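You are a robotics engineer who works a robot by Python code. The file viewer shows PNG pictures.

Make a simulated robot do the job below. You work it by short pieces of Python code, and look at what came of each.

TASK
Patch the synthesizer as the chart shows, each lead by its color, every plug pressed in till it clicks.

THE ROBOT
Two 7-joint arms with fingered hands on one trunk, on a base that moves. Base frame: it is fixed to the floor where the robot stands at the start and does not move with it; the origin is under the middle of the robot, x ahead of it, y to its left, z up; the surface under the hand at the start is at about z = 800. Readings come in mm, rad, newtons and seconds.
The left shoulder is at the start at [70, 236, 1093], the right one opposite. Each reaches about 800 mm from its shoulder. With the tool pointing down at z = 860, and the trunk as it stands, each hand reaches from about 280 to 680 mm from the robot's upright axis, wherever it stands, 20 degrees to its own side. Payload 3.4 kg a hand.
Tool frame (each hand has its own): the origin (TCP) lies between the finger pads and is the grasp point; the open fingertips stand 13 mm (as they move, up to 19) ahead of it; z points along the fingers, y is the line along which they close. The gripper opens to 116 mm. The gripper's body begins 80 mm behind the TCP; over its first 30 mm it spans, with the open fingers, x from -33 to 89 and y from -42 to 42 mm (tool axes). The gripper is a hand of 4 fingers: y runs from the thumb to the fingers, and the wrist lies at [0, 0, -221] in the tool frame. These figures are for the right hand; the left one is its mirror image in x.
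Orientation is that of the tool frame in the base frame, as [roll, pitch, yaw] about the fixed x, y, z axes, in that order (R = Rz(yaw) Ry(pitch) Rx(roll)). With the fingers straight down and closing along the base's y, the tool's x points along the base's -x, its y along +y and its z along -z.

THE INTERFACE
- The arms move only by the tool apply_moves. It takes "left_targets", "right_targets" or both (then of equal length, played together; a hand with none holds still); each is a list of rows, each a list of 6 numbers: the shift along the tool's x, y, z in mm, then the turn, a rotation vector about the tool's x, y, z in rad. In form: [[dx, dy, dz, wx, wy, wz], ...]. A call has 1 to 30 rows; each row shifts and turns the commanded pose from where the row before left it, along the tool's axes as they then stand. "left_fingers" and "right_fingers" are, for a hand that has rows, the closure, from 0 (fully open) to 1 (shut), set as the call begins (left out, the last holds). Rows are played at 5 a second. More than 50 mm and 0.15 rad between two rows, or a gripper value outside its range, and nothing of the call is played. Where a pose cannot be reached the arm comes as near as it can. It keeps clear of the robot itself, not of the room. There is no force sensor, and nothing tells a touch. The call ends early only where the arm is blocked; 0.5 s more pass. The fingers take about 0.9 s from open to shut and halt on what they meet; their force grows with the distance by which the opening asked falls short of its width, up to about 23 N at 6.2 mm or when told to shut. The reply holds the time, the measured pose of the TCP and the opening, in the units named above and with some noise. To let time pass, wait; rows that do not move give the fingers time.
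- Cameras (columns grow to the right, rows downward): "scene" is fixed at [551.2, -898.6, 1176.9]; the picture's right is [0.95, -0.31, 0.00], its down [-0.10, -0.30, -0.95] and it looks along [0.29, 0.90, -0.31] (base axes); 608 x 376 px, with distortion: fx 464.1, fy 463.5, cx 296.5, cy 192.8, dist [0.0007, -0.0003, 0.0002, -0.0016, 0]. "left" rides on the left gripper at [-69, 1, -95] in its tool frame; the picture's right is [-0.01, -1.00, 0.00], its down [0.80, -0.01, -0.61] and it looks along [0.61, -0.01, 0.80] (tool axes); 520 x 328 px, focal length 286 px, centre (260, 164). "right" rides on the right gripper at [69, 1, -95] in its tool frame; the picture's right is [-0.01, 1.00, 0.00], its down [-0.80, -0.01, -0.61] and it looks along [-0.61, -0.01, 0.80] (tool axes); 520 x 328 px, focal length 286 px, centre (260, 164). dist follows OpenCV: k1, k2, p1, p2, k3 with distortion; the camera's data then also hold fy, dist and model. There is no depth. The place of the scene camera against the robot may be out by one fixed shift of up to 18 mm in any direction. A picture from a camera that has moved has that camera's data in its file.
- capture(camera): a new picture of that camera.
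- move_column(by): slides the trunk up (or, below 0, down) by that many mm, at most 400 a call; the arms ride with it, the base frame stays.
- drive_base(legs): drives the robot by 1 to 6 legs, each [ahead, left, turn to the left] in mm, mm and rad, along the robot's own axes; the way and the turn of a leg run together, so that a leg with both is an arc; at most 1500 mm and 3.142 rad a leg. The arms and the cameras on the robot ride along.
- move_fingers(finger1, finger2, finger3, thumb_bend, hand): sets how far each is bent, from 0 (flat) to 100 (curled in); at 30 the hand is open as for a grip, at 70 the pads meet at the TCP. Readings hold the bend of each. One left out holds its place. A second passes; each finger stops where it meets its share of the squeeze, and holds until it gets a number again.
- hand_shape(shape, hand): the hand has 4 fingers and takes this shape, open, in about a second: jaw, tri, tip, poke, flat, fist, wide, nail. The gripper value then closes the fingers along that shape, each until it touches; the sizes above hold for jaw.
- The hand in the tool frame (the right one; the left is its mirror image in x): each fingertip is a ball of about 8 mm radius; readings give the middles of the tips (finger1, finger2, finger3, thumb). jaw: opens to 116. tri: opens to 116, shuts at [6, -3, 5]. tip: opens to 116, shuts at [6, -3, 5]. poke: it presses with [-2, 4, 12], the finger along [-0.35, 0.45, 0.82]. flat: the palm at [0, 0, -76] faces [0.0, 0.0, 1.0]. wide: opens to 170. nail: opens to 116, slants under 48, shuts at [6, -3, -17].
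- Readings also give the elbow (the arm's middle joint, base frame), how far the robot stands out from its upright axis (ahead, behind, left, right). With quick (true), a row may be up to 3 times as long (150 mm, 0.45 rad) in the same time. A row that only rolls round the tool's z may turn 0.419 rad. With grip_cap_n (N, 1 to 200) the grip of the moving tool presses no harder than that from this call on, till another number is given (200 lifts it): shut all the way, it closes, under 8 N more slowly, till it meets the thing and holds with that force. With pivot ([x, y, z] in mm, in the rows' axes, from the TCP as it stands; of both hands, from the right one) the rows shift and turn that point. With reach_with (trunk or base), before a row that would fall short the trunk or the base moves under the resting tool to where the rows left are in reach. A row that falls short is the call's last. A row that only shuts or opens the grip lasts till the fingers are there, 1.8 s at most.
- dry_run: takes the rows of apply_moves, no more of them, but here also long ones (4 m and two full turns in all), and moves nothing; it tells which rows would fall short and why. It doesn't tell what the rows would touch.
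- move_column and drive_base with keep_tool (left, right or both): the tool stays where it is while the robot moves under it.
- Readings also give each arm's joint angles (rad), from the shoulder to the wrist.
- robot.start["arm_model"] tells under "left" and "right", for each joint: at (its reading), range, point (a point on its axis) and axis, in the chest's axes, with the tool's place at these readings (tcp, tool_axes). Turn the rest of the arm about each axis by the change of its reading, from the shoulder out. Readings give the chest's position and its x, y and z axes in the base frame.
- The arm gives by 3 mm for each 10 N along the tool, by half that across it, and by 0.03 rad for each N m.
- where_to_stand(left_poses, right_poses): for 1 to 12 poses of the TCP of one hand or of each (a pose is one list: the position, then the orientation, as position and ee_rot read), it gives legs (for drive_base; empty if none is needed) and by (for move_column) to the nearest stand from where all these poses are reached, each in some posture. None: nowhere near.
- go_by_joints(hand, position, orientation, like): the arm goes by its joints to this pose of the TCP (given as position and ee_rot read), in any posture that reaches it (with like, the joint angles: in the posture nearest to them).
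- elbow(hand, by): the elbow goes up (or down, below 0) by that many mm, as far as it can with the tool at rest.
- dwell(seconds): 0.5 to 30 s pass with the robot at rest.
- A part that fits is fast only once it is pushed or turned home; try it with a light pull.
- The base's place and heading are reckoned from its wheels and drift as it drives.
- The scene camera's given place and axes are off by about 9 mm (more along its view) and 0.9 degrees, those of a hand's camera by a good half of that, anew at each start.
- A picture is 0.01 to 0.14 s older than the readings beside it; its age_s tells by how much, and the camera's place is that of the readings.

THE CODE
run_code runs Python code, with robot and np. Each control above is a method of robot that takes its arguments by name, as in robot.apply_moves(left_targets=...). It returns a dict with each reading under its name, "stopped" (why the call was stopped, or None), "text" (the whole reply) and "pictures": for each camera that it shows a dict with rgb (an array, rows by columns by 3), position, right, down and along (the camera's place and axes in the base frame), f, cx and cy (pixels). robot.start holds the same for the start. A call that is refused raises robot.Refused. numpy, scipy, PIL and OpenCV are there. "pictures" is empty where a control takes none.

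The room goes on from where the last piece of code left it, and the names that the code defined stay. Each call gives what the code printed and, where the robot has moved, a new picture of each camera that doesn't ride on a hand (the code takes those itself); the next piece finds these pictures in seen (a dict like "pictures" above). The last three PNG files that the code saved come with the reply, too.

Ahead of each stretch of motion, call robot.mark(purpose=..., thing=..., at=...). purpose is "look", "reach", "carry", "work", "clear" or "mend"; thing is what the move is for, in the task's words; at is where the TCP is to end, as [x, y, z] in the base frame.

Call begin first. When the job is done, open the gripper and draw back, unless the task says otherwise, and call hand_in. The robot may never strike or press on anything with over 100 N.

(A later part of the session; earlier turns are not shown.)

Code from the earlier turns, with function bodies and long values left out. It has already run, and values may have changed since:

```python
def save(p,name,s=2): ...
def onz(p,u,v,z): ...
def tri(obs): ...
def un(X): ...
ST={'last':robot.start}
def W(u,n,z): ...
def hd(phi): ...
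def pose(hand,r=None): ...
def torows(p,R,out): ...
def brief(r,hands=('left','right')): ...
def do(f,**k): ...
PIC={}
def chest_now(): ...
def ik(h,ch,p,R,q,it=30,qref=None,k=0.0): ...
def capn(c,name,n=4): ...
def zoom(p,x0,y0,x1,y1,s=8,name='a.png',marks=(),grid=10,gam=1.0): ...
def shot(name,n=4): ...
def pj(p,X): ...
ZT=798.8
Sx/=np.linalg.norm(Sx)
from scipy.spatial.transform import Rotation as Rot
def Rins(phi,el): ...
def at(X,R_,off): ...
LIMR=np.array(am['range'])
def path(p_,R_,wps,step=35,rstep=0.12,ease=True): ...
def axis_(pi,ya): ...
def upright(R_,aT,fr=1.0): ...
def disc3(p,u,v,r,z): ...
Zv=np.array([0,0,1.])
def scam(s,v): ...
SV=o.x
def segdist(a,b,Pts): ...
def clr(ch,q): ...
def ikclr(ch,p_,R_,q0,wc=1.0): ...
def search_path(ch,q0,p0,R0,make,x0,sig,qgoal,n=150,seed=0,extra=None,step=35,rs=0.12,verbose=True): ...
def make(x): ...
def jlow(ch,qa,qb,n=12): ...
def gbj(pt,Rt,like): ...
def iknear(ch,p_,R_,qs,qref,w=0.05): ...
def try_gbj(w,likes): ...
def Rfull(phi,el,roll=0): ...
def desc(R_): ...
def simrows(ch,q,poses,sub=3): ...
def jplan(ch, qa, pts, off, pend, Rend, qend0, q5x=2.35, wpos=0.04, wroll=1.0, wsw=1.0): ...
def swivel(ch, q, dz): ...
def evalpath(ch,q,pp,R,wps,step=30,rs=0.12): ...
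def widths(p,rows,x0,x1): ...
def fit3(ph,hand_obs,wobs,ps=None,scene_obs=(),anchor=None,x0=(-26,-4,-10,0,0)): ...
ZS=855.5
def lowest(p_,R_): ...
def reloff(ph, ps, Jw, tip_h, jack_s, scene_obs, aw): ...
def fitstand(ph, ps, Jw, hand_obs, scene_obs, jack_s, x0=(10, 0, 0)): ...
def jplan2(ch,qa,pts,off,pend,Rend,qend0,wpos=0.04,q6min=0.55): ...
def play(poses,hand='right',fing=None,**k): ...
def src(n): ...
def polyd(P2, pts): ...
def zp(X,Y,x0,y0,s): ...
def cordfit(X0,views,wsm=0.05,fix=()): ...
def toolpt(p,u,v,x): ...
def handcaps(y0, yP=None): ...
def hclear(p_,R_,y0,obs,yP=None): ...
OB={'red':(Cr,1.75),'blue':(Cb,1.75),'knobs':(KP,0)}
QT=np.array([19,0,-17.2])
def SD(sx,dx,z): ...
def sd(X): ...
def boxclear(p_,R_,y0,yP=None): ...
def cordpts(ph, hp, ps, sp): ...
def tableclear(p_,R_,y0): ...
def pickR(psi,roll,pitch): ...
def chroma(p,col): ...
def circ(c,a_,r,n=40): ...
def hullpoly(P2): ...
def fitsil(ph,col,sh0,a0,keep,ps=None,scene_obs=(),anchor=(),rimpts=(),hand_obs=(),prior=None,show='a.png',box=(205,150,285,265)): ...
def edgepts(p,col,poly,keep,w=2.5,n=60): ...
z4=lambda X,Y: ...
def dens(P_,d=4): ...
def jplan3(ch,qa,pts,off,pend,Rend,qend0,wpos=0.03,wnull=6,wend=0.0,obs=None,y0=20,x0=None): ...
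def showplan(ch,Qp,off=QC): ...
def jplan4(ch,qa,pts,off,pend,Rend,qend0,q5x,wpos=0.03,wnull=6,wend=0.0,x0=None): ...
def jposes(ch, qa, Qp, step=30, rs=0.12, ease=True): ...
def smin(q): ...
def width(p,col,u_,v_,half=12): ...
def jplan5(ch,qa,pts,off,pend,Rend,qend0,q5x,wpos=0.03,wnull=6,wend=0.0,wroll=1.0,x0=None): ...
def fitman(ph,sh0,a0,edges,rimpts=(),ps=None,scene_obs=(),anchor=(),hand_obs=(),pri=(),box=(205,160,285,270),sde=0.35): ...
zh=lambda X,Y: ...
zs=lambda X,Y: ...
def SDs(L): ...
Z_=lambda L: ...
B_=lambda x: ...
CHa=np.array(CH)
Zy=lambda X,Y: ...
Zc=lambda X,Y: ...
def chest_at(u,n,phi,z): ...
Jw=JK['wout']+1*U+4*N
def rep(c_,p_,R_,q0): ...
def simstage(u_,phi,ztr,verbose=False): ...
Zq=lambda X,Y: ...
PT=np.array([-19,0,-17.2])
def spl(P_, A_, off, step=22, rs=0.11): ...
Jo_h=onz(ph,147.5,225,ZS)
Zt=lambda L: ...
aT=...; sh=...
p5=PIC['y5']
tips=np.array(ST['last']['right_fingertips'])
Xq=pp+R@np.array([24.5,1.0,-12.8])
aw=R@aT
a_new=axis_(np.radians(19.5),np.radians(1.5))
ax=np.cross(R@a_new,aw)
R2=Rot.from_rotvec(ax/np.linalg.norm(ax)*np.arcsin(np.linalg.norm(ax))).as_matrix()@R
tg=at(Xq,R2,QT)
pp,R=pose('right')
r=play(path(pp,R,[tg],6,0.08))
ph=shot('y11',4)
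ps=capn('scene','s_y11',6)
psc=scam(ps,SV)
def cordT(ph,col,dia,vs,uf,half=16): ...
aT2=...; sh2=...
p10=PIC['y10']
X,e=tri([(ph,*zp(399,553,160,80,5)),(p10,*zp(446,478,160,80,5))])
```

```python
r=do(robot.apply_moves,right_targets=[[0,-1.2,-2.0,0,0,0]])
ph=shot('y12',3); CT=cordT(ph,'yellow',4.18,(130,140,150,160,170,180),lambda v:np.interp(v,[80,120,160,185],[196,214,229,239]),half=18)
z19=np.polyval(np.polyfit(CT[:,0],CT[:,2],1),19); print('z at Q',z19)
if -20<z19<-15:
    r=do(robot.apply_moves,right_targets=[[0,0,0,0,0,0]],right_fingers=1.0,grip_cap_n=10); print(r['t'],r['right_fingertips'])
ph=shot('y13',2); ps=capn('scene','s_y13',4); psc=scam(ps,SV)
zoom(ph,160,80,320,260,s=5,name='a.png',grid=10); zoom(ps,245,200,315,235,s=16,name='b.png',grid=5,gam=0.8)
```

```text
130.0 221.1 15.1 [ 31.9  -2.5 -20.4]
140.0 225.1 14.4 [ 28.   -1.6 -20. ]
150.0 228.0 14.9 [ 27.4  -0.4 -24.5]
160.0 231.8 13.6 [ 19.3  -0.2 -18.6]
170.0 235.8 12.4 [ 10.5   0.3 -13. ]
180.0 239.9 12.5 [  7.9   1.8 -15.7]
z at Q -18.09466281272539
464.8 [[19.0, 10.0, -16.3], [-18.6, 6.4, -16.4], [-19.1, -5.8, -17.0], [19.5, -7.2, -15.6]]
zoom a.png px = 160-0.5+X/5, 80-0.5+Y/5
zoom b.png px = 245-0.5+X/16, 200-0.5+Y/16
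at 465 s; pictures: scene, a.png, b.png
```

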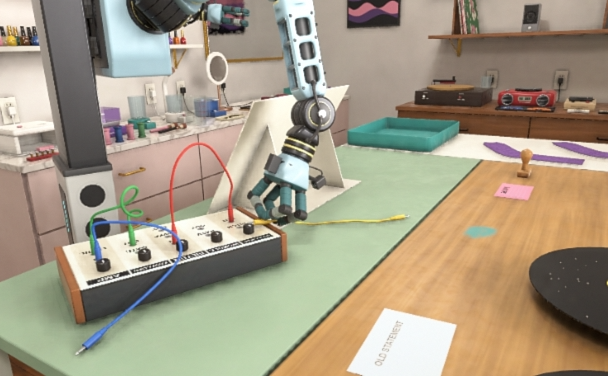

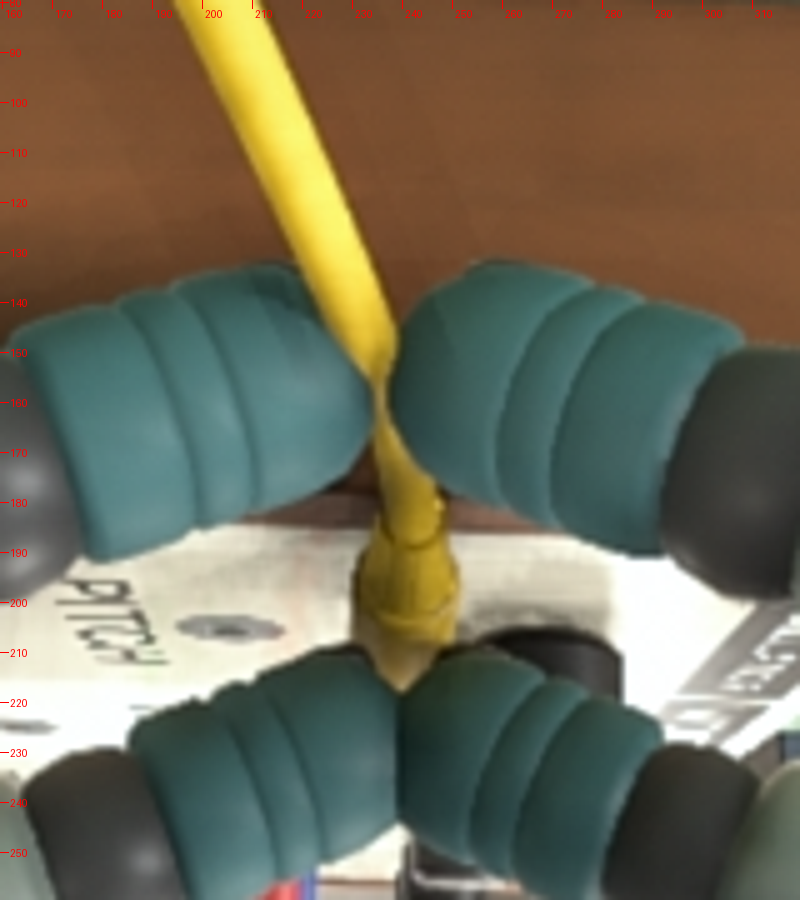

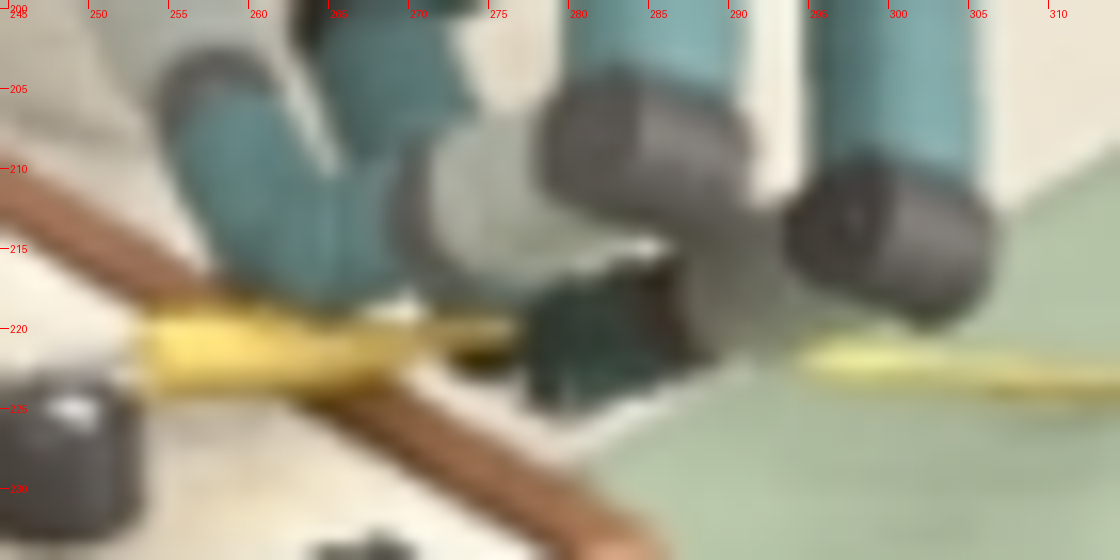

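```python
ch=chest_now(); q=np.array(ST['last']['right_joint angles']); pp,R=pose('right'); q,_=ik('right',ch,pp,R,q)
DZ=160; chU=(ch[0]+DZ*Zv,ch[1]); print(un(ch[0]),un(pp+R@QT))
OB['chart']=(CHa[np.array([un(x)[0] for x in CHa])<700],2.0)
Re=Rins(-2,27); pe,_=at(Jw+118*Zv-18*hd(-2),Re,QT)
qe,e,m=iknear(chU,pe,Re,np.array([-0.8,0.9,-0.9,1.7,2.35,1.55,1.4]),np.array([-0.7,1.1,-1.1,1.8,2.35,1.55,1.4])); print(qe.round(2),e,m)
qf,e,m=iknear(chU,*at(Jw+57*Zv,Re,QT),qe,qe); print(qf.round(2),e,m)
pts_=[W(528,520,1030),W(520,470,1035),W(498,430,1025),W(470,415,1008),W(448,420,990)]
Qp=jplan5(chU,q,pts_,QT,pe,Re,qe,2.4,wend=0.5,wroll=1.5)
showplan(chU,Qp,QT)
def checkplan(chU,q,Qp,obs=('red','chart','green'),tipT=np.array([-43,0,14.]),step=25,rs=0.10):
    poses=jposes(chU,q,Qp,step=step,rs=rs)
    Qs,e=simrows(chU,q,poses); print(len(poses),e,Qs[-1].round(2),'dq',np.abs(np.diff(Qs,axis=0)).max(0).round(2),'marg',np.minimum(Qs-LIMR[:,0],LIMR[:,1]-Qs).min(0).round(2))
    for (p_,R_),qq in zip(poses[::2],Qs[::2]):
        hc=hclear(p_,R_,8,{k:OB[k] for k in obs}); tp=p_+R_@tipT
        print(un(p_+R_@QT).round(0),'tip',un(tp).round(0),'d red %.0f'%np.linalg.norm(OB['red'][0]-tp,axis=1).min(),qq.round(2),clr(chU,qq).round(0),{k:(float(v[0]),v[1]) for k,v in hc.items() if v[0]<45})
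    return poses
poses=checkplan(chU,q,Qp)
```

```text
[ 632.66   -5.99 1260.8 ] [525.61 557.35 858.41]
[-0.79  1.1  -1.04  1.8   2.44  1.72  1.45] 0.001022168004232792 0.28367120707696825
[-0.69  0.94 -1.02  1.5   2.41  1.55  1.45] 3.462431737492596e-05 0.4524381498572301
[-0.67  2.24 -0.88  2.02  2.3  -0.28  1.37] [ 528.  520. 1029.] z [-0.29 -0.13 -0.95] x [ 0.8   0.51 -0.31]
[-0.62  2.24 -1.08  2.25  2.36  0.13  1.44] [ 519.  471. 1033.] z [-0.11 -0.05 -0.99] x [ 0.7   0.71 -0.12]
[-0.62  2.08 -1.24  2.35  2.39  0.56  1.46] [ 498.  431. 1024.] z [ 0.02  0.09 -1.  ] x [0.52 0.85 0.08]
[-0.64  1.81 -1.35  2.31  2.41  1.    1.47] [ 470.  416. 1008.] z [ 0.08  0.31 -0.95] x [0.32 0.89 0.32]
[-0.64  1.48 -1.36  2.13  2.45  1.41  1.5 ] [448. 422. 989.] z [ 0.07  0.61 -0.79] x [0.13 0.78 0.61]
[-0.6   1.14 -1.28  1.8   2.53  1.78  1.52] [431. 441. 974.] z [-0.03  0.89 -0.45] x [-0.02  0.45  0.89]
22 0.00017821526151840623 [-0.6   1.14 -1.28  1.8   2.53  1.77  1.52] dq [0.06 0.09 0.08 0.08 0.03 0.14 0.05] marg [0.36 0.31 1.2  0.16 0.34 0.23 1.48]
[ 527.  551. 1020.] tip [ 462.  527. 1021.] d red 57 [-0.79  2.17 -0.7   1.8   2.22 -0.57  1.26] [413. 191. 109.] {'chart': (43.4, 'Q-p')}
[ 528.  527. 1028.] tip [ 468.  494. 1020.] d red 33 [-0.69  2.22 -0.85  1.97  2.27 -0.35  1.36] [420. 187.  91.] {'chart': (23.0, 'Q-p')}
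[ 525.  497. 1033.] tip [ 472.  457. 1016.] d red 34 [-0.63  2.26 -0.98  2.13  2.31 -0.1   1.43] [423. 186.  79.] {'chart': (13.4, 'Q-p')}
[ 517.  465. 1033.] tip [ 472.  419. 1008.] d red 62 [-0.62  2.24 -1.09  2.27  2.35  0.18  1.46] [423. 191.  84.] {'red': (44.8, 'P+p'), 'chart': (27.4, 'Q-p')}
[ 503.  438. 1027.] tip [468. 388. 993.] d red 90 [-0.63  2.13 -1.2   2.34  2.38  0.47  1.47] [417. 203.  99.] {'red': (38.3, 'Q+p')}
[ 487.  422. 1018.] tip [461. 372. 976.] d red 105 [-0.64  1.98 -1.29  2.35  2.4   0.74  1.47] [405. 220. 113.] {'red': (32.3, 'Q+p')}
[ 470.  415. 1007.] tip [453. 370. 957.] d red 111 [-0.65  1.8  -1.35  2.3   2.41  1.01  1.47] [386. 235. 127.] {'red': (36.6, 'Q+p')}
[456. 416. 997.] tip [446. 378. 940.] d red 108 [-0.65  1.62 -1.37  2.22  2.43  1.24  1.49] [363. 246. 137.] {'red': (39.9, 'Q+p')}
[447. 423. 988.] tip [442. 395. 924.] d red 98 [-0.64  1.46 -1.36  2.11  2.45  1.44  1.5 ] [339. 245. 146.] {'red': (38.8, 'Q+p')}
[440. 433. 979.] tip [438. 417. 912.] d red 83 [-0.62  1.31 -1.33  1.98  2.48  1.6   1.51] [317. 238. 153.] {'red': (33.9, 'Q+p')}
[433. 441. 974.] tip [433. 437. 905.] d red 71 [-0.6   1.17 -1.29  1.84  2.52  1.74  1.52] [297. 231. 158.] {'red': (31.2, 'Q-d')}
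at 465 s; pictures: none, as the robot has not moved
```

```python
pts_=[W(513,520,1036),W(500,470,1043),W(482,428,1029),W(462,411,1008),W(445,419,988)]
Qp=jplan5(chU,q,pts_,QT,pe,Re,qe,2.4,wend=0.5,wroll=1.5,x0=Qp)
poses=checkplan(chU,q,Qp)
for dz in (0,40,80,120,160): print(dz,hclear(pp+dz*Zv,R,8,{k:OB[k] for k in ('red','chart')}))
robot.mark(purpose='carry',thing='yellow plug to WOBBLE OUT',at=[float(x) for x in pe])
r=do(robot.move_column,by=160); brief(r,('right',)); print(r['right_fingertips'])
ph=shot('y14',1); ps=capn('scene','s_y14',1); save(ph,'a.png',2)
```

```text
22 0.0001533375344838686 [-0.59  1.14 -1.29  1.8   2.53  1.78  1.52] dq [0.06 0.09 0.09 0.09 0.03 0.14 0.06] marg [0.37 0.28 1.18 0.17 0.33 0.23 1.48]
[ 524.  550. 1022.] tip [ 459.  525. 1024.] d red 56 [-0.78  2.17 -0.71  1.81  2.23 -0.57  1.26] [414. 191. 110.] {'chart': (43.9, 'Q-p')}
[ 514.  522. 1035.] tip [ 454.  488. 1029.] d red 31 [-0.68  2.25 -0.89  2.    2.28 -0.34  1.36] [422. 191.  99.] {'chart': (30.7, 'Q-p')}
[ 504.  489. 1041.] tip [ 451.  446. 1027.] d red 38 [-0.63  2.28 -1.03  2.17  2.32 -0.09  1.44] [424. 194.  96.] {'red': (43.9, 'P+n'), 'chart': (33.4, 'Q-p')}
[ 494.  455. 1039.] tip [ 450.  407. 1016.] d red 69 [-0.63  2.24 -1.15  2.29  2.35  0.19  1.47] [423. 202. 107.] {}
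[ 482.  429. 1029.] tip [448. 378. 997.] d red 96 [-0.64  2.12 -1.24  2.34  2.38  0.48  1.47] [417. 213. 121.] {'red': (35.3, 'Q+p')}
[ 470.  415. 1016.] tip [445. 365. 976.] d red 113 [-0.64  1.95 -1.32  2.34  2.4   0.75  1.47] [403. 227. 130.] {'red': (35.8, 'Q+p')}
[ 459.  411. 1004.] tip [442. 365. 955.] d red 117 [-0.64  1.78 -1.37  2.29  2.42  1.01  1.48] [383. 240. 138.] {'red': (39.4, 'Q+p')}
[450. 414. 994.] tip [440. 376. 937.] d red 112 [-0.64  1.61 -1.38  2.21  2.43  1.24  1.49] [361. 247. 144.] {'red': (41.3, 'Q+p')}
[443. 423. 985.] tip [438. 396. 921.] d red 100 [-0.63  1.45 -1.37  2.1   2.46  1.43  1.5 ] [338. 244. 150.] {'red': (38.0, 'Q+p')}
[438. 434. 977.] tip [436. 418. 910.] d red 83 [-0.61  1.31 -1.34  1.97  2.49  1.59  1.51] [316. 237. 154.] {'red': (33.0, 'Q+p')}
[433. 441. 974.] tip [432. 437. 904.] d red 71 [-0.59  1.17 -1.3   1.83  2.52  1.74  1.52] [296. 231. 158.] {'red': (31.2, 'Q+m')}
0 {'red': (np.float64(23.0), 'P-p'), 'chart': (np.float64(82.2), 'palm')}
40 {'red': (np.float64(24.7), 'P-p'), 'chart': (np.float64(74.6), 'palm')}
80 {'red': (np.float64(39.1), 'P-p'), 'chart': (np.float64(70.0), 'palm')}
120 {'red': (np.float64(57.2), 'P-m'), 'chart': (np.float64(65.3), 'Q-p')}
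160 {'red': (np.float64(75.9), 'P-d'), 'chart': (np.float64(49.3), 'Q-p')}
t 468.2 stopped None base [487.8, 401.6, 0.257] chest [488.3, 402.4, 1418.5]
right p [ 736.8 -111.9 1010.2] un [ 502.18  550.65 1010.2 ] gap 0.0 q [-0.815, 2.152, -0.668, 1.766, 2.211, -0.611, 1.225] elb un [ 601.44  501.96 1496.3 ]
[[19.0, 10.0, -16.3], [-18.6, 6.4, -16.4], [-19.1, -5.8, -17.0], [19.5, -7.2, -15.6]]
at 469 s; pictures: scene, a.png
```

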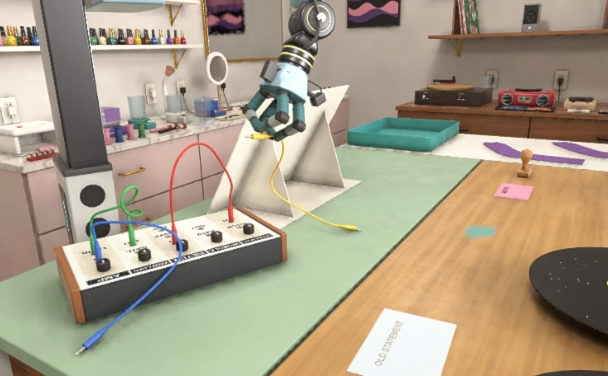

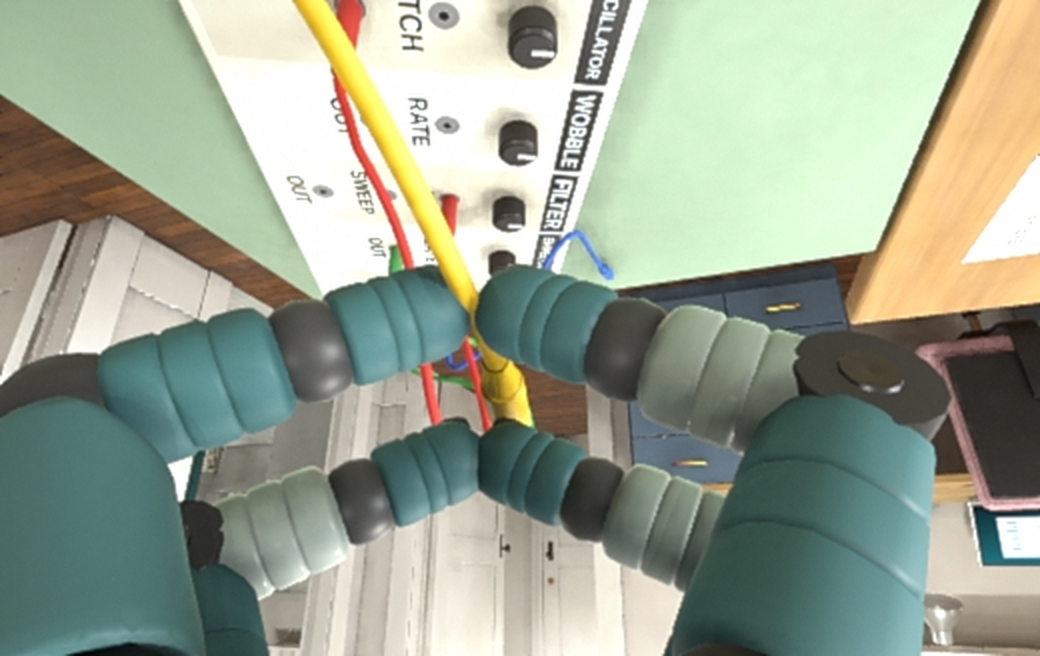

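```python
ch=chest_now(); q=np.array(ST['last']['right_joint angles']); pp,R=pose('right'); q,_=ik('right',ch,pp,R,q)
Qp=jplan5(ch,q,pts_,QT,pe,Re,qe,2.4,wend=0.5,wroll=1.5,x0=Qp)
poses=jposes(ch,q,Qp,step=22,rs=0.095)
t_=robot.dry_run(right_targets=torows(pp,R,poses)[:30])['text']; print(len(poses),t_[:200])
if t_.startswith('every row'):
    r=play(poses); print(r['right_fingertips'])
    ph=shot('y15',1); ps=capn('scene','s_y15',2); save(ph,'a.png',2); zoom(ps,130,90,380,260,s=4,name='b.png',grid=20)
```

```text
23 every row is in reach
right fingertips at the last pose, as now bent (base frame): [[605.0, -78.0, 974.0], [597.0, -62.0, 941.0], [606.0, -55.0, 941.0], [618.0, -68.0, 974.0]]
t 478.5 None [429.9 447.9 950.3] [430.8 447.8 948.8] [-0.618, 1.141, -1.265, 1.806, 2.517, 1.778, 1.515]
[[18.9, 9.0, -17.1], [-18.6, 6.4, -16.4], [-19.1, -5.8, -17.0], [19.5, -7.2, -15.6]]
zoom b.png px = 130-0.5+X/4, 90-0.5+Y/4
at 478 s; pictures: scene, a.png, b.png
```

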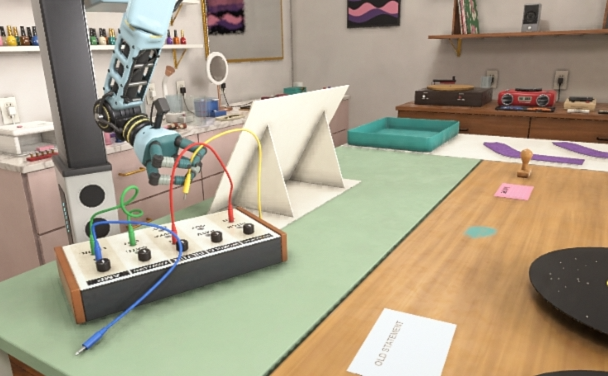

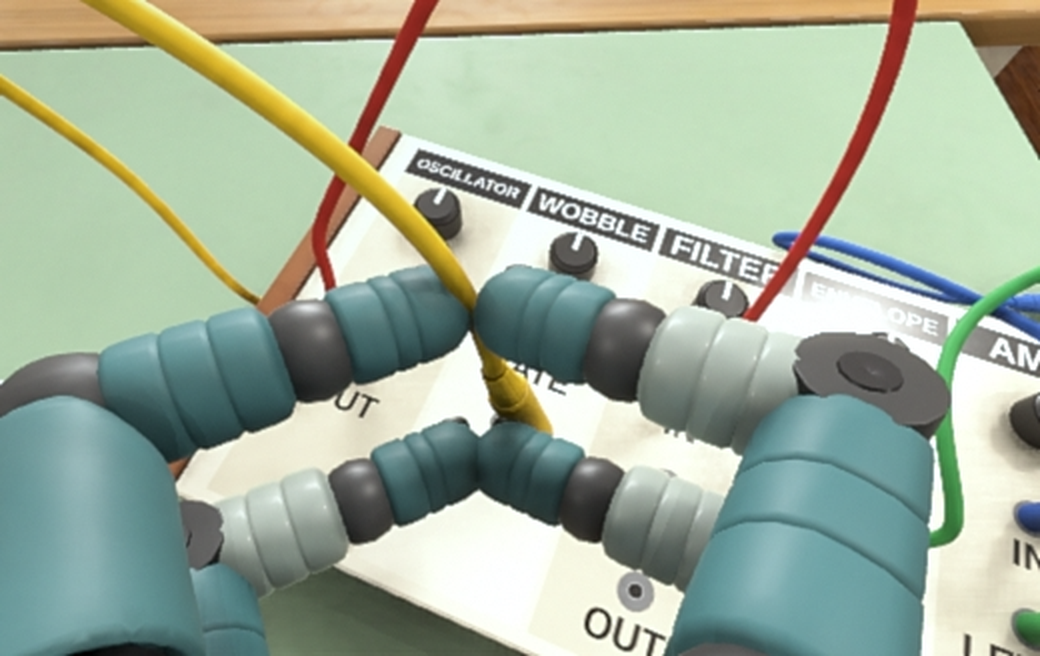

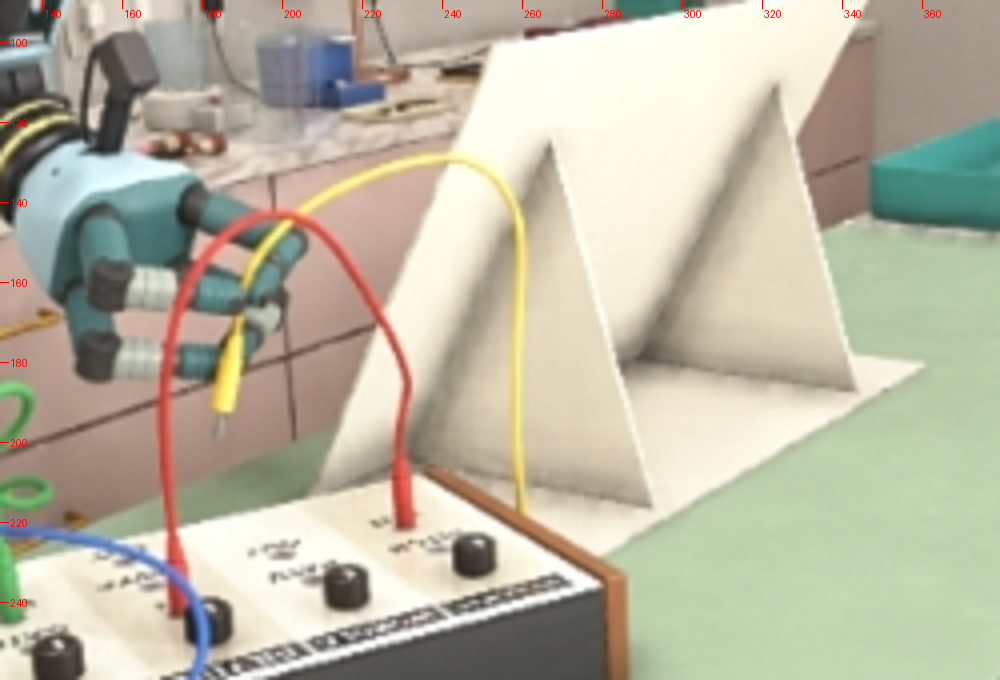

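```python
robot.mark(purpose='carry',thing='yellow plug to WOBBLE OUT',at=[float(x) for x in at(Jw+62*Zv,Re,QT)[0]])
r=do(robot.move_fingers,finger2=56,finger3=58,hand='right'); print(r['t'],r['right_fingertips'])
ps=capn('scene','s_y16',6); ph=shot('y16',1); ps=capn('scene','s_y16',5); ph=shot('y16',4); psc=scam(ps,SV)
zoom(ph,215,160,305,260,s=10,name='a.png',grid=5,gam=0.8,marks=[tuple(pj(ph,Jw))]); zoom(ps,165,150,225,240,s=10,name='b.png',grid=5,marks=[tuple(pj(psc,Jw))])
```

```text
479.9 [[18.9, 9.0, -17.1], [-18.2, 9.4, -10.1], [-18.9, -9.6, -9.7], [19.5, -7.2, -15.6]]
zoom a.png px = 215-0.5+X/10, 160-0.5+Y/10
zoom b.png px = 165-0.5+X/10, 150-0.5+Y/10
at 482 s; pictures: scene, a.png, b.png
```

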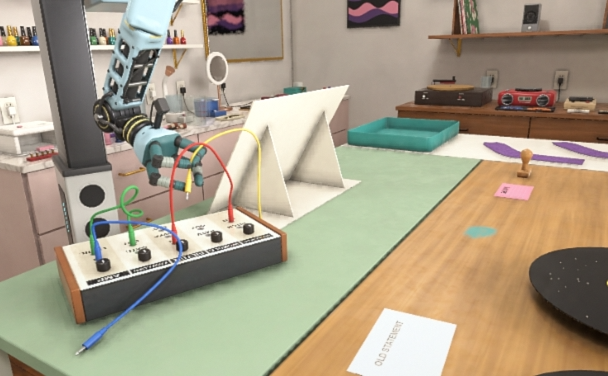

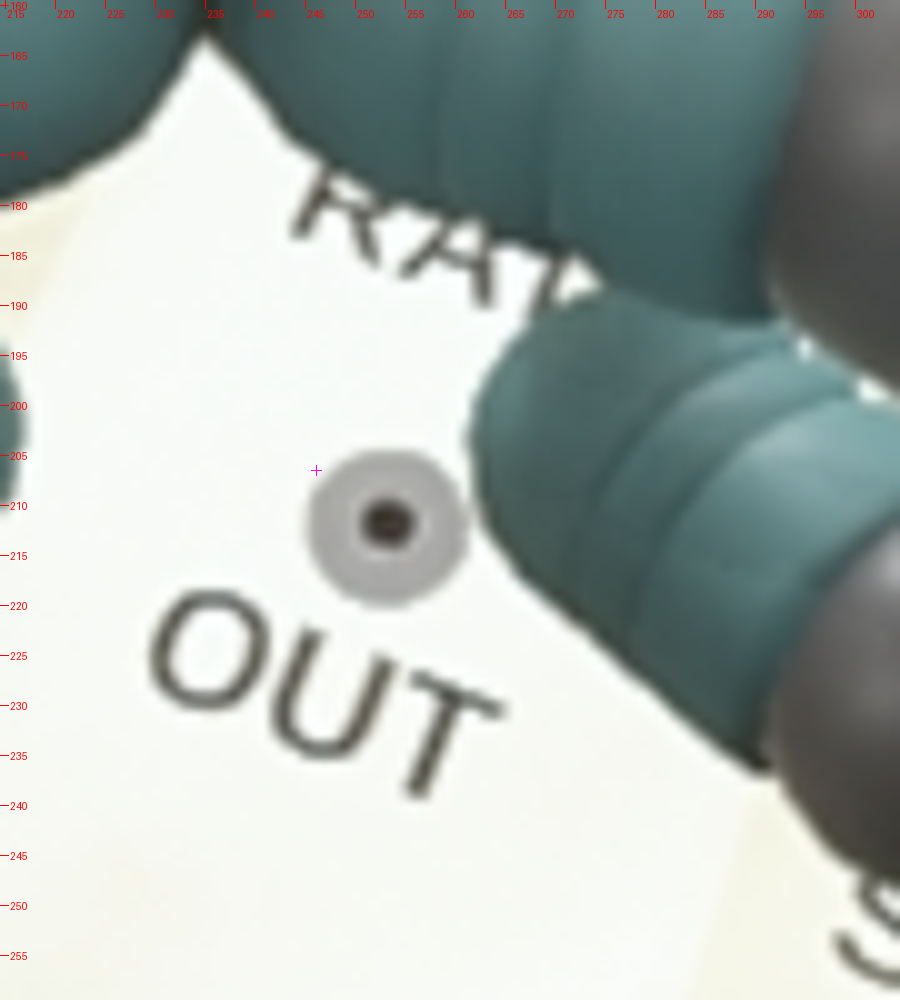

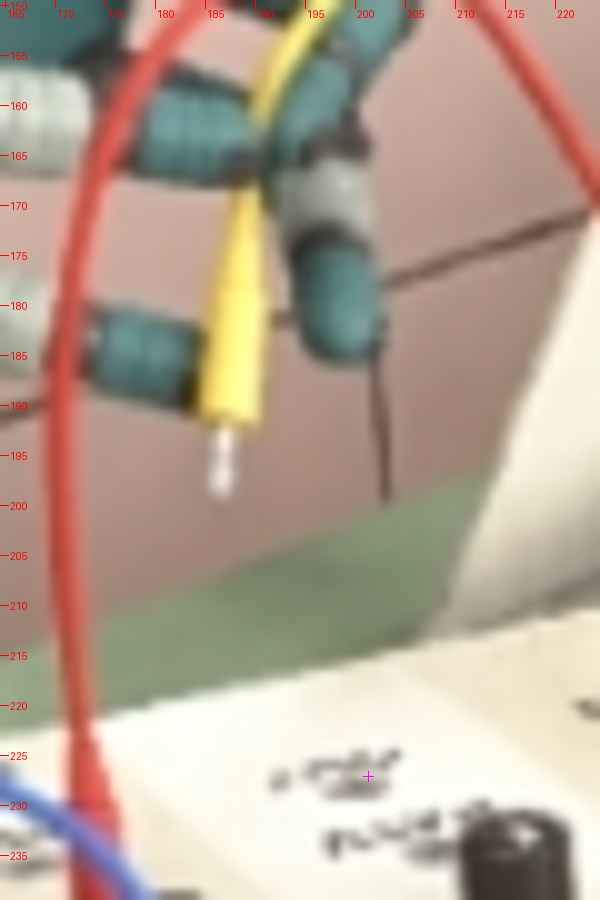

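```python
ph=shot('y17',4); ps=capn('scene','s_y17',5); psc=scam(ps,SV)
zoom(ph,150,100,350,280,s=5,name='a.png',grid=10,gam=0.8); zoom(ps,165,120,275,240,s=8,name='b.png',grid=10)
Jw2,dia,n_,sdv=disc3(ph,252.8,211.8,8,ZS); print(un(Jw2),dia,un(Jw),pj(psc,Jw2))
```

```text
zoom a.png px = 150-0.5+X/5, 100-0.5+Y/5
zoom b.png px = 165-0.5+X/8, 120-0.5+Y/8
[425.25 454.63 855.5 ] 11.925688523004766 [430.37 459.13 855.5 ] [197.45 227.64]
at 482 s; pictures: a.png, b.png
```

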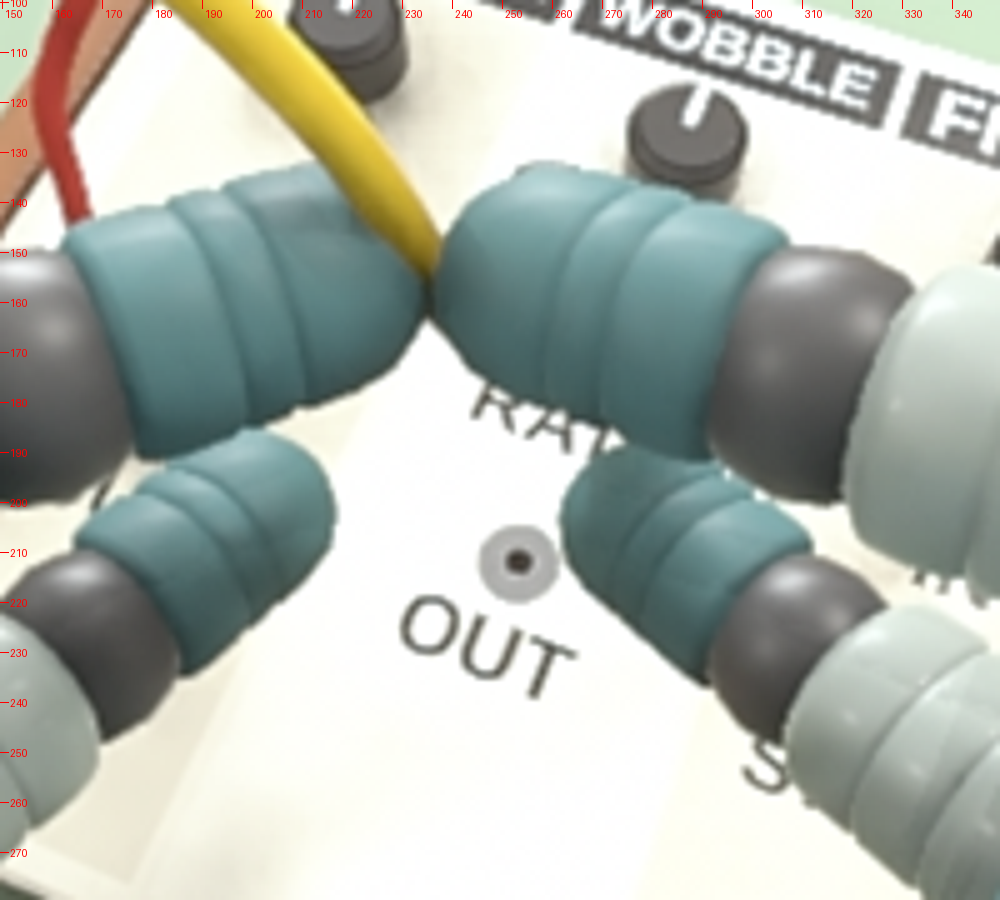

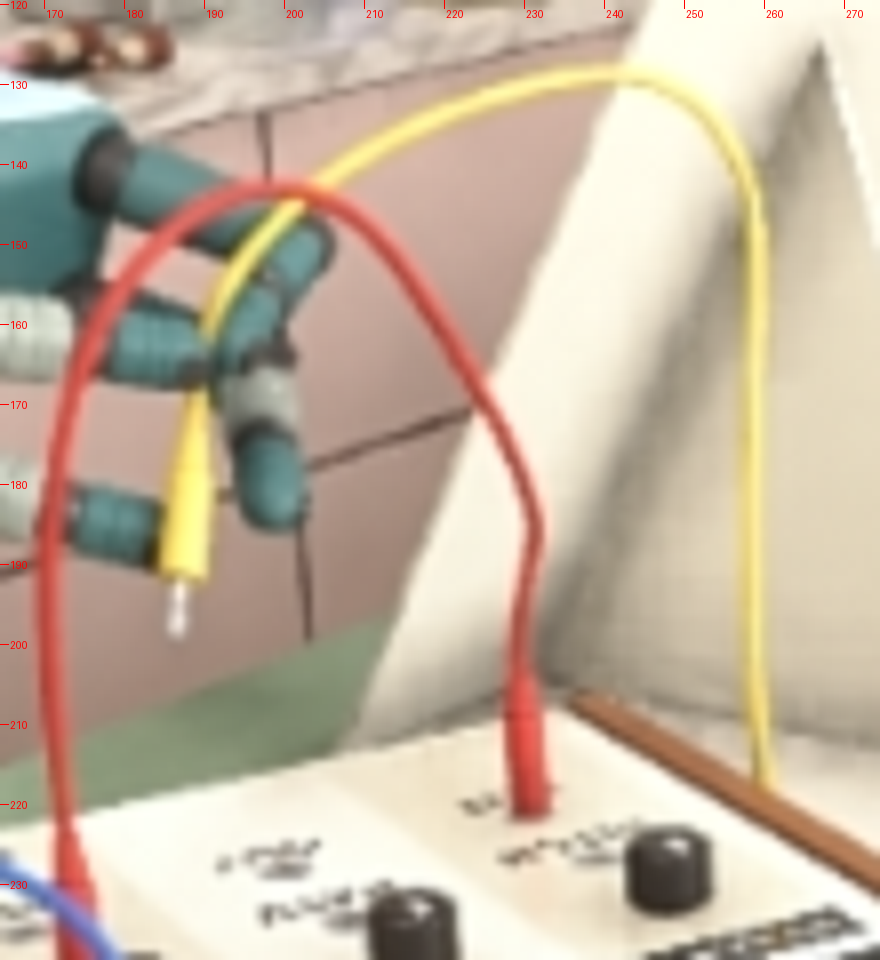

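```python
pp,R=pose('right')
aT=axis_(np.radians(27),np.radians(11)); Ru=upright(R,aT); print(desc(Ru))
tg=at(Jw2+100*Zv-10*hd(-2),Ru,QT)
print(hclear(*tg,8,{k:OB[k] for k in ('red','chart')},yP=29))
r=play(path(pp,R,[tg],6,0.045)); print(r['right_fingertips'])
ph=shot('y18',4); ps=capn('scene','s_y18',5); psc=scam(ps,SV)
zoom(ph,215,160,305,260,s=10,name='a.png',grid=5,gam=0.8,marks=[tuple(pj(ph,Jw2))]); zoom(ps,165,120,275,240,s=8,name='b.png',grid=10)
```

```text
[ 3.59 26.46 12.31]
{'red': (np.float64(28.6), 'Q+m'), 'chart': (np.float64(79.5), 'P-p')}
t 483.6 None [429.6 452.  930.6] [430.1 451.5 931.2] [-0.628, 1.077, -1.26, 1.67, 2.412, 1.723, 1.721]
[[18.9, 9.0, -17.1], [-19.4, 23.9, 2.5], [-19.4, -25.9, 4.2], [19.5, -7.2, -15.6]]
zoom a.png px = 215-0.5+X/10, 160-0.5+Y/10
zoom b.png px = 165-0.5+X/8, 120-0.5+Y/8
at 484 s; pictures: scene, a.png, b.png
```

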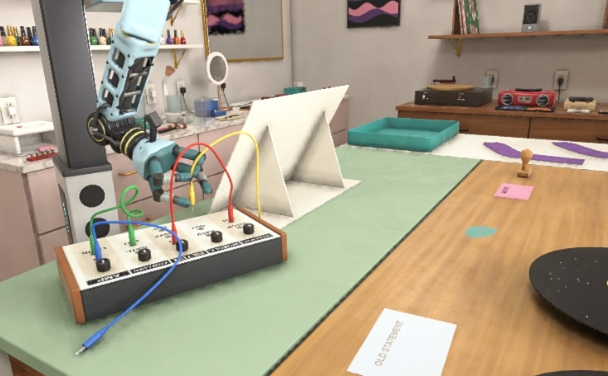

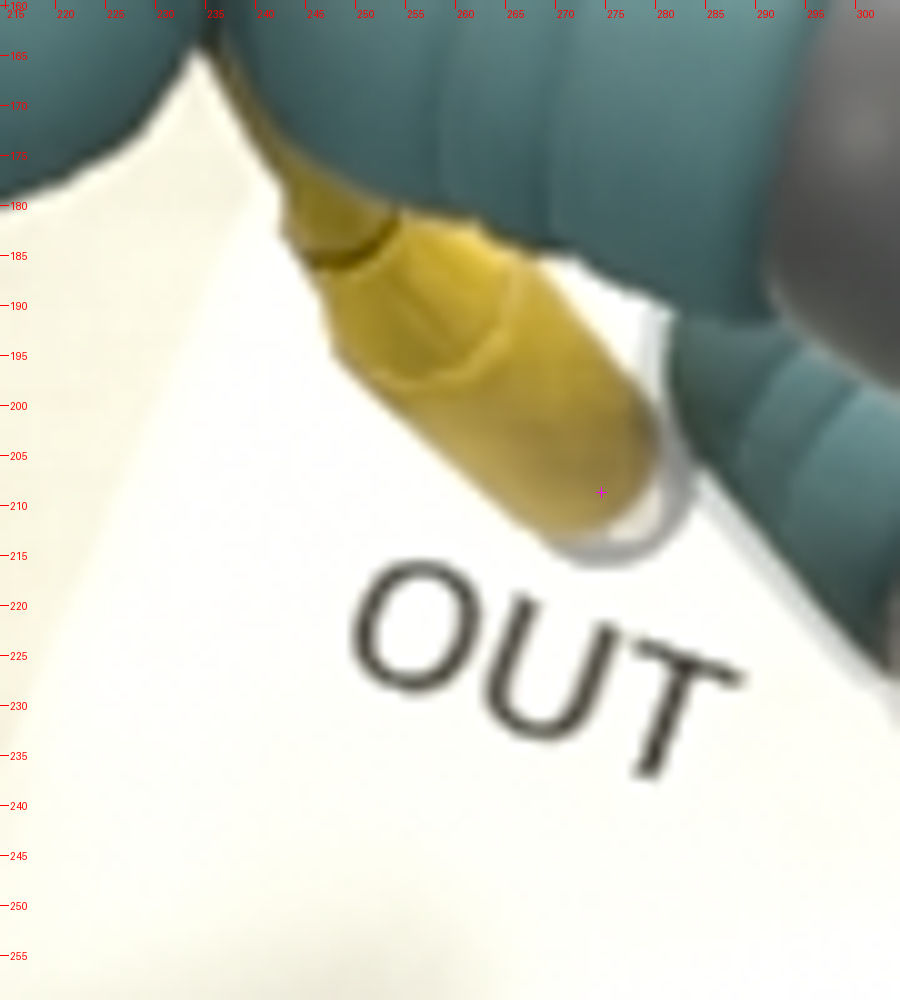

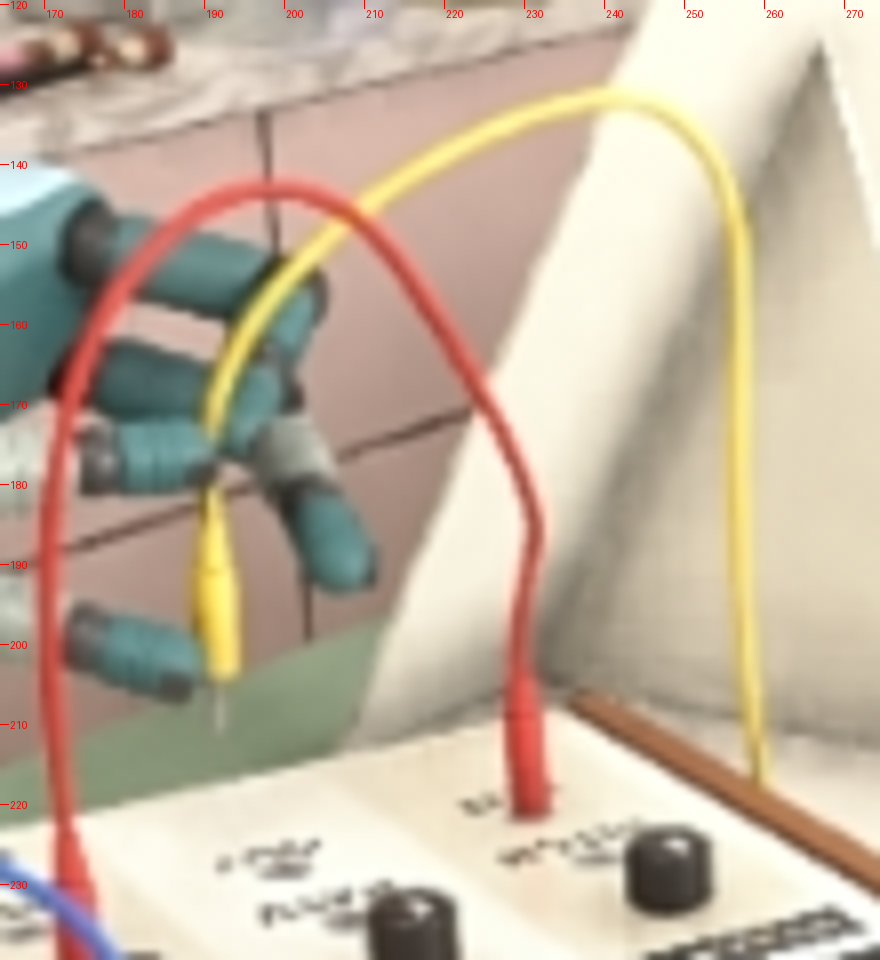

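```python
ph=shot('y18',4); ps=capn('scene','s_y18',6); psc=scam(ps,SV)
zoom(ph,225,165,295,225,s=14,name='a.png',grid=5,gam=0.8); zoom(ps,175,170,215,235,s=14,name='b.png',grid=5)
```

```text
zoom a.png px = 225-0.5+X/14, 165-0.5+Y/14
zoom b.png px = 175-0.5+X/14, 170-0.5+Y/14
at 484 s; pictures: a.png, b.png
```

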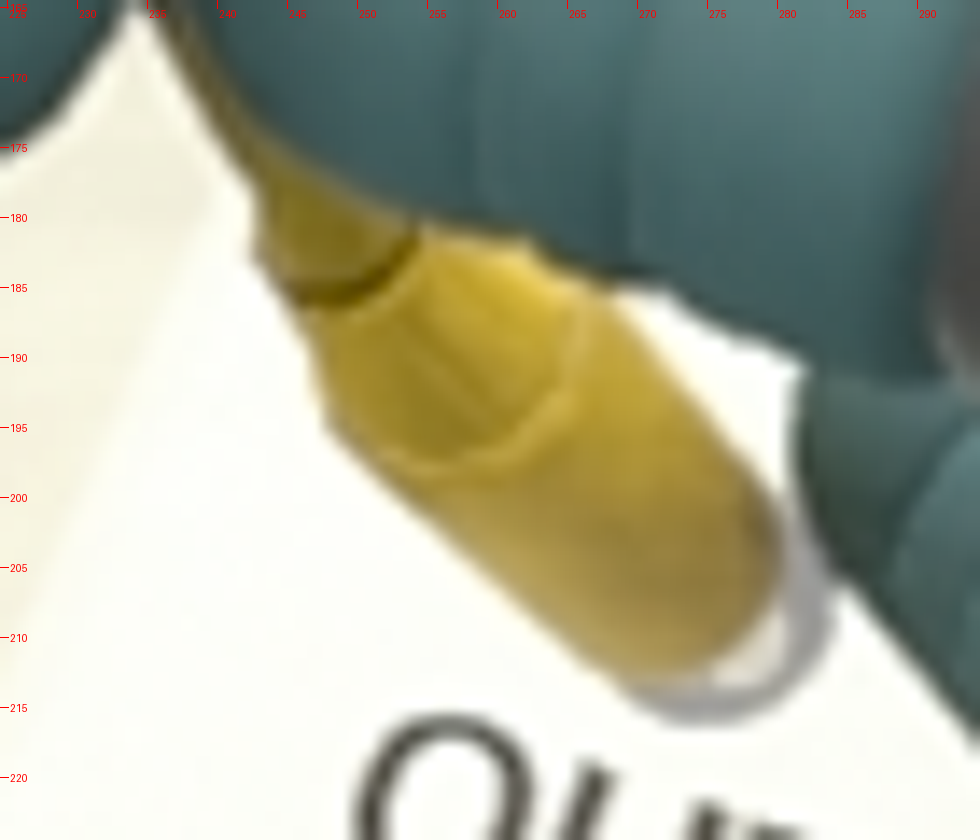

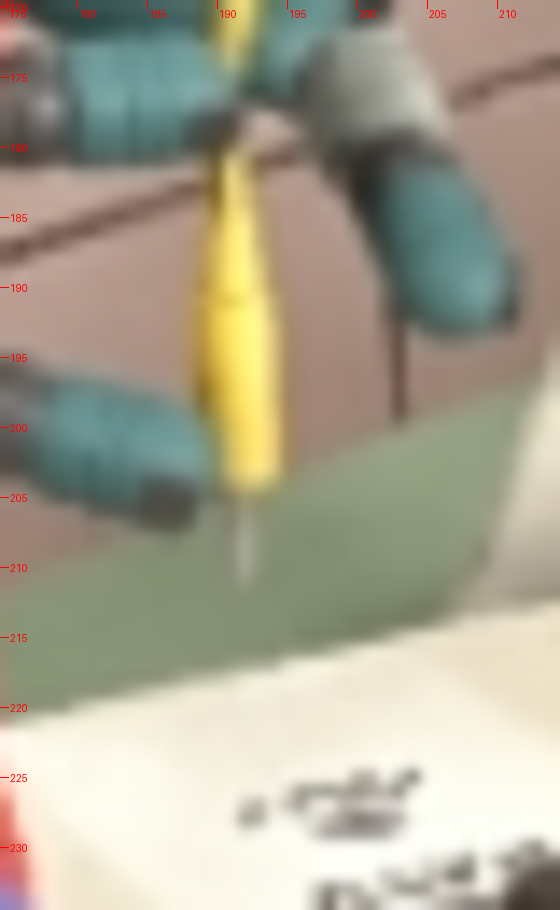

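```python
Z14=lambda L:[zp(X,Y,225,165,14) for X,Y in L]
Jw3=onz(ph,274.9,207.2,ZS); print(un(Jw3),un(Jw2))
Jw3=(Jw3+Jw2)/2
sh,aT=fitman(ph,[-9,8,-2],axis_(0.5,0.25),Z14([(325,420),(400,500),(490,580),(580,660),(650,690),(710,675),(762,620),(785,550),(765,490),(700,405),(640,330)]),rimpts=Z14([(380,462),(440,477),(510,462),(565,410)]),ps=psc,scene_obs=[(0,(191.1,190.8),0.5),(24,(191.7,204),0.5),(38,(192,211.3),0.7),(-10,(190.9,185),0.8)],anchor=[(Jw3,(200,228.3),0.5)],hand_obs=[(-10,zp(335,225,225,165,14),0.7),(38,zp(745,645,225,165,14),1.0)])
pp,R=pose('right'); Ru=upright(R,aT); print(desc(R),desc(Ru)); tipT=sh+38*aT; print('tip-hole',un(B_(tipT)-Jw3))
tg=at(Jw3+8*Zv,Ru,tipT)
print(hclear(*tg,8,{k:OB[k] for k in ('red','chart','g1')},yP=29),boxclear(tg[0]-13*Zv,tg[1],8,29))
```

```text
[425.02 455.65 855.5 ] [425.25 454.63 855.5 ]
res [ 0.5 -0.   0.6  1.  -0.7 -0.8  0.2 -0.2  0.6  0.5  0.5  1.   0.6 -0.   0.2  0.6 -0.8  0.4  1.   0.6 -0.1 -0.5  0.1 -0.7  0.5  0.6  0.2  0.  -0.5]
sh [-7.9  7.6 -3.1] pitch 26.6+-0.4 yaw 17.4 off [2.4 0.3] tip [-40.3  19.   13.2] z at P 2.5 at Q -16.6 world axis (Sx,Dx) [-6.1  2.2]
[ 3.79 26.47 12.24] [ 6.89 25.34 19.34]
tip-hole [ -5.56 -11.47  30.88]
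{'red': (np.float64(18.3), 'Q+p'), 'chart': (np.float64(83.2), 'P-p'), 'g1': (np.float64(30.2), 'P+p')} (np.float64(7.2), 'P+p')
at 484 s; pictures: none, as the robot has not moved
```

```python
Ru=upright(R,aT,0.65); tg=at(Jw3+9*Zv,Ru,tipT)
robot.mark(purpose='carry',thing='yellow plug to WOBBLE OUT',at=[float(x) for x in tg[0]])
r=play(path(pp,R,[tg],7,0.04),grip_cap_n=20); print(r['right_fingertips'])
ph=shot('y19',4); ps=capn('scene','s_y19',6); psc=scam(ps,SV)
zoom(ph,230,165,300,225,s=14,name='a.png',grid=5,gam=0.8,marks=[tuple(pj(ph,Jw3)),tuple(pj(ph,B_(tipT)))+((0,255,255),)]); zoom(ps,180,180,220,240,s=14,name='b.png',grid=5)
```

```text
t 486.0 None [433.  461.7 911.3] [432.3 461.7 909.9] [-0.606, 1.018, -1.246, 1.541, 2.374, 1.662, 1.803]
[[18.9, 9.0, -17.1], [-18.5, 28.0, 3.8], [-19.4, -25.9, 4.2], [19.5, -7.2, -15.6]]
zoom a.png px = 230-0.5+X/14, 165-0.5+Y/14
zoom b.png px = 180-0.5+X/14, 180-0.5+Y/14
at 486 s; pictures: scene, a.png, b.png
```

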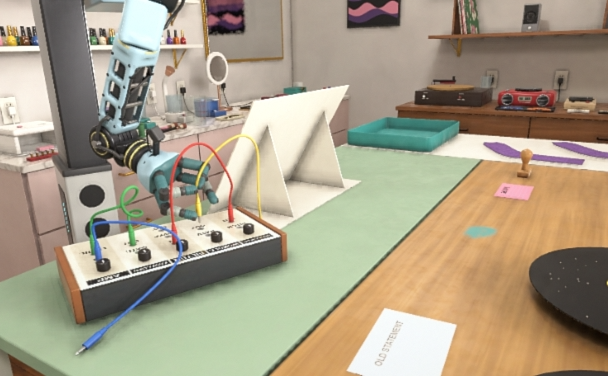

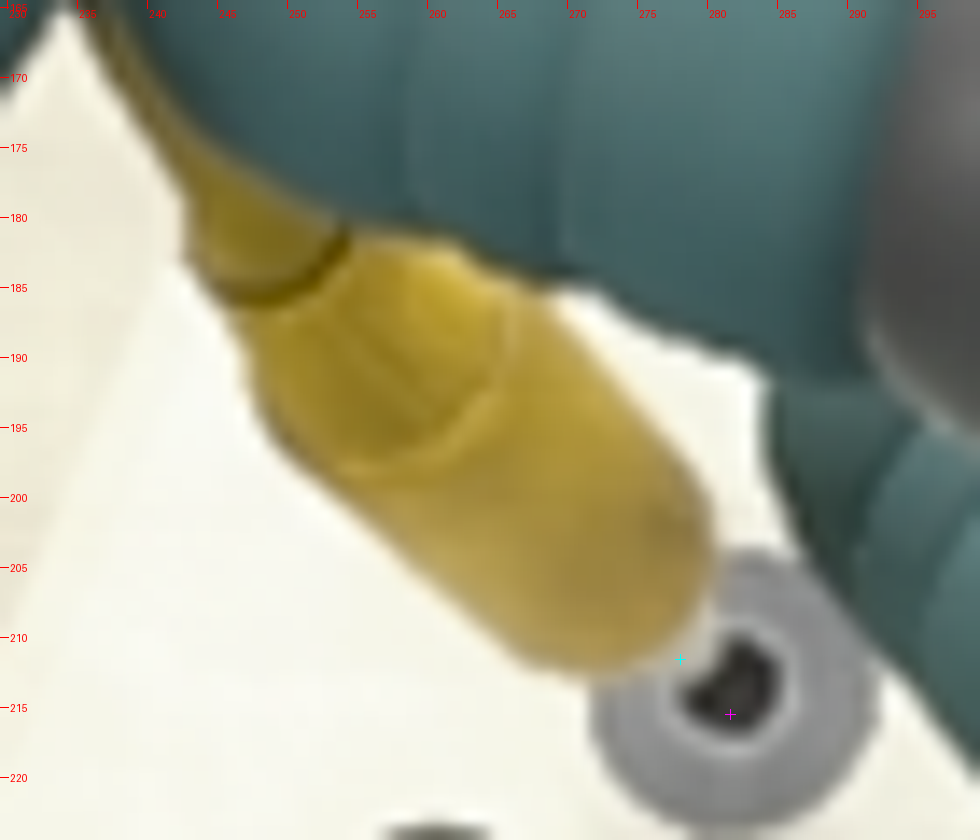

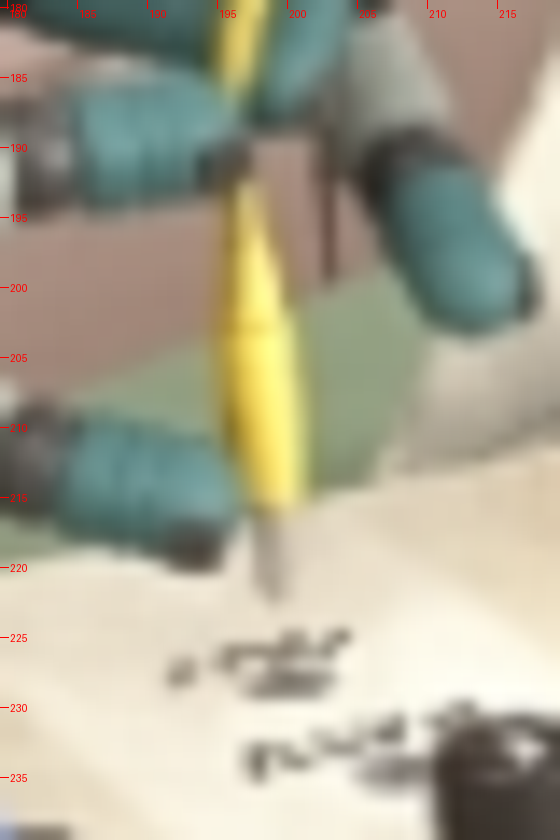

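```python
Z14=lambda L:[zp(X,Y,230,165,14) for X,Y in L]
Jw4=onz(ph,281.9,213.6,ZS); print(un(Jw4))
sh,aT=fitman(ph,sh,aT,Z14([(262,425),(330,495),(420,577),(510,655),(580,683),(640,672),(695,620),(717,545),(697,480),(630,400),(570,325)]),rimpts=Z14([(310,460),(370,475),(440,460),(495,408)]),ps=psc,scene_obs=[(0,(197.5,202.9),0.5),(24,(198.6,215.6),0.5),(38,(199,222.5),0.7)],anchor=[(Jw4,(200,228.3),0.5)],hand_obs=[(-10,zp(266,225,230,165,14),0.7),(38,zp(680,640,230,165,14),1.0)])
tipT=sh+38*aT; d=B_(tipT)-Jw4; print('tip-hole',un(d))
```

```text
[424.9  456.26 855.5 ]
res [ 0.6 -0.   0.   0.6 -0.1 -0.7 -0.1  0.   0.2  0.6  0.4  0.9  0.5 -0.1  0.2  0.5 -0.9  0.4  1.1  0.5 -0.4 -0.2  0.1 -0.1  0.9 -0.3 -0.4]
sh [-8.2  7.7 -2.6] pitch 26.7+-0.4 yaw 17.8 off [1.9 0.2] tip [-40.5  19.3  13.6] z at P 2.8 at Q -16.3 world axis (Sx,Dx) [-2.4  1.1]
tip-hole [ 0.15 -1.21  9.32]
at 486 s; pictures: none, as the robot has not moved
```

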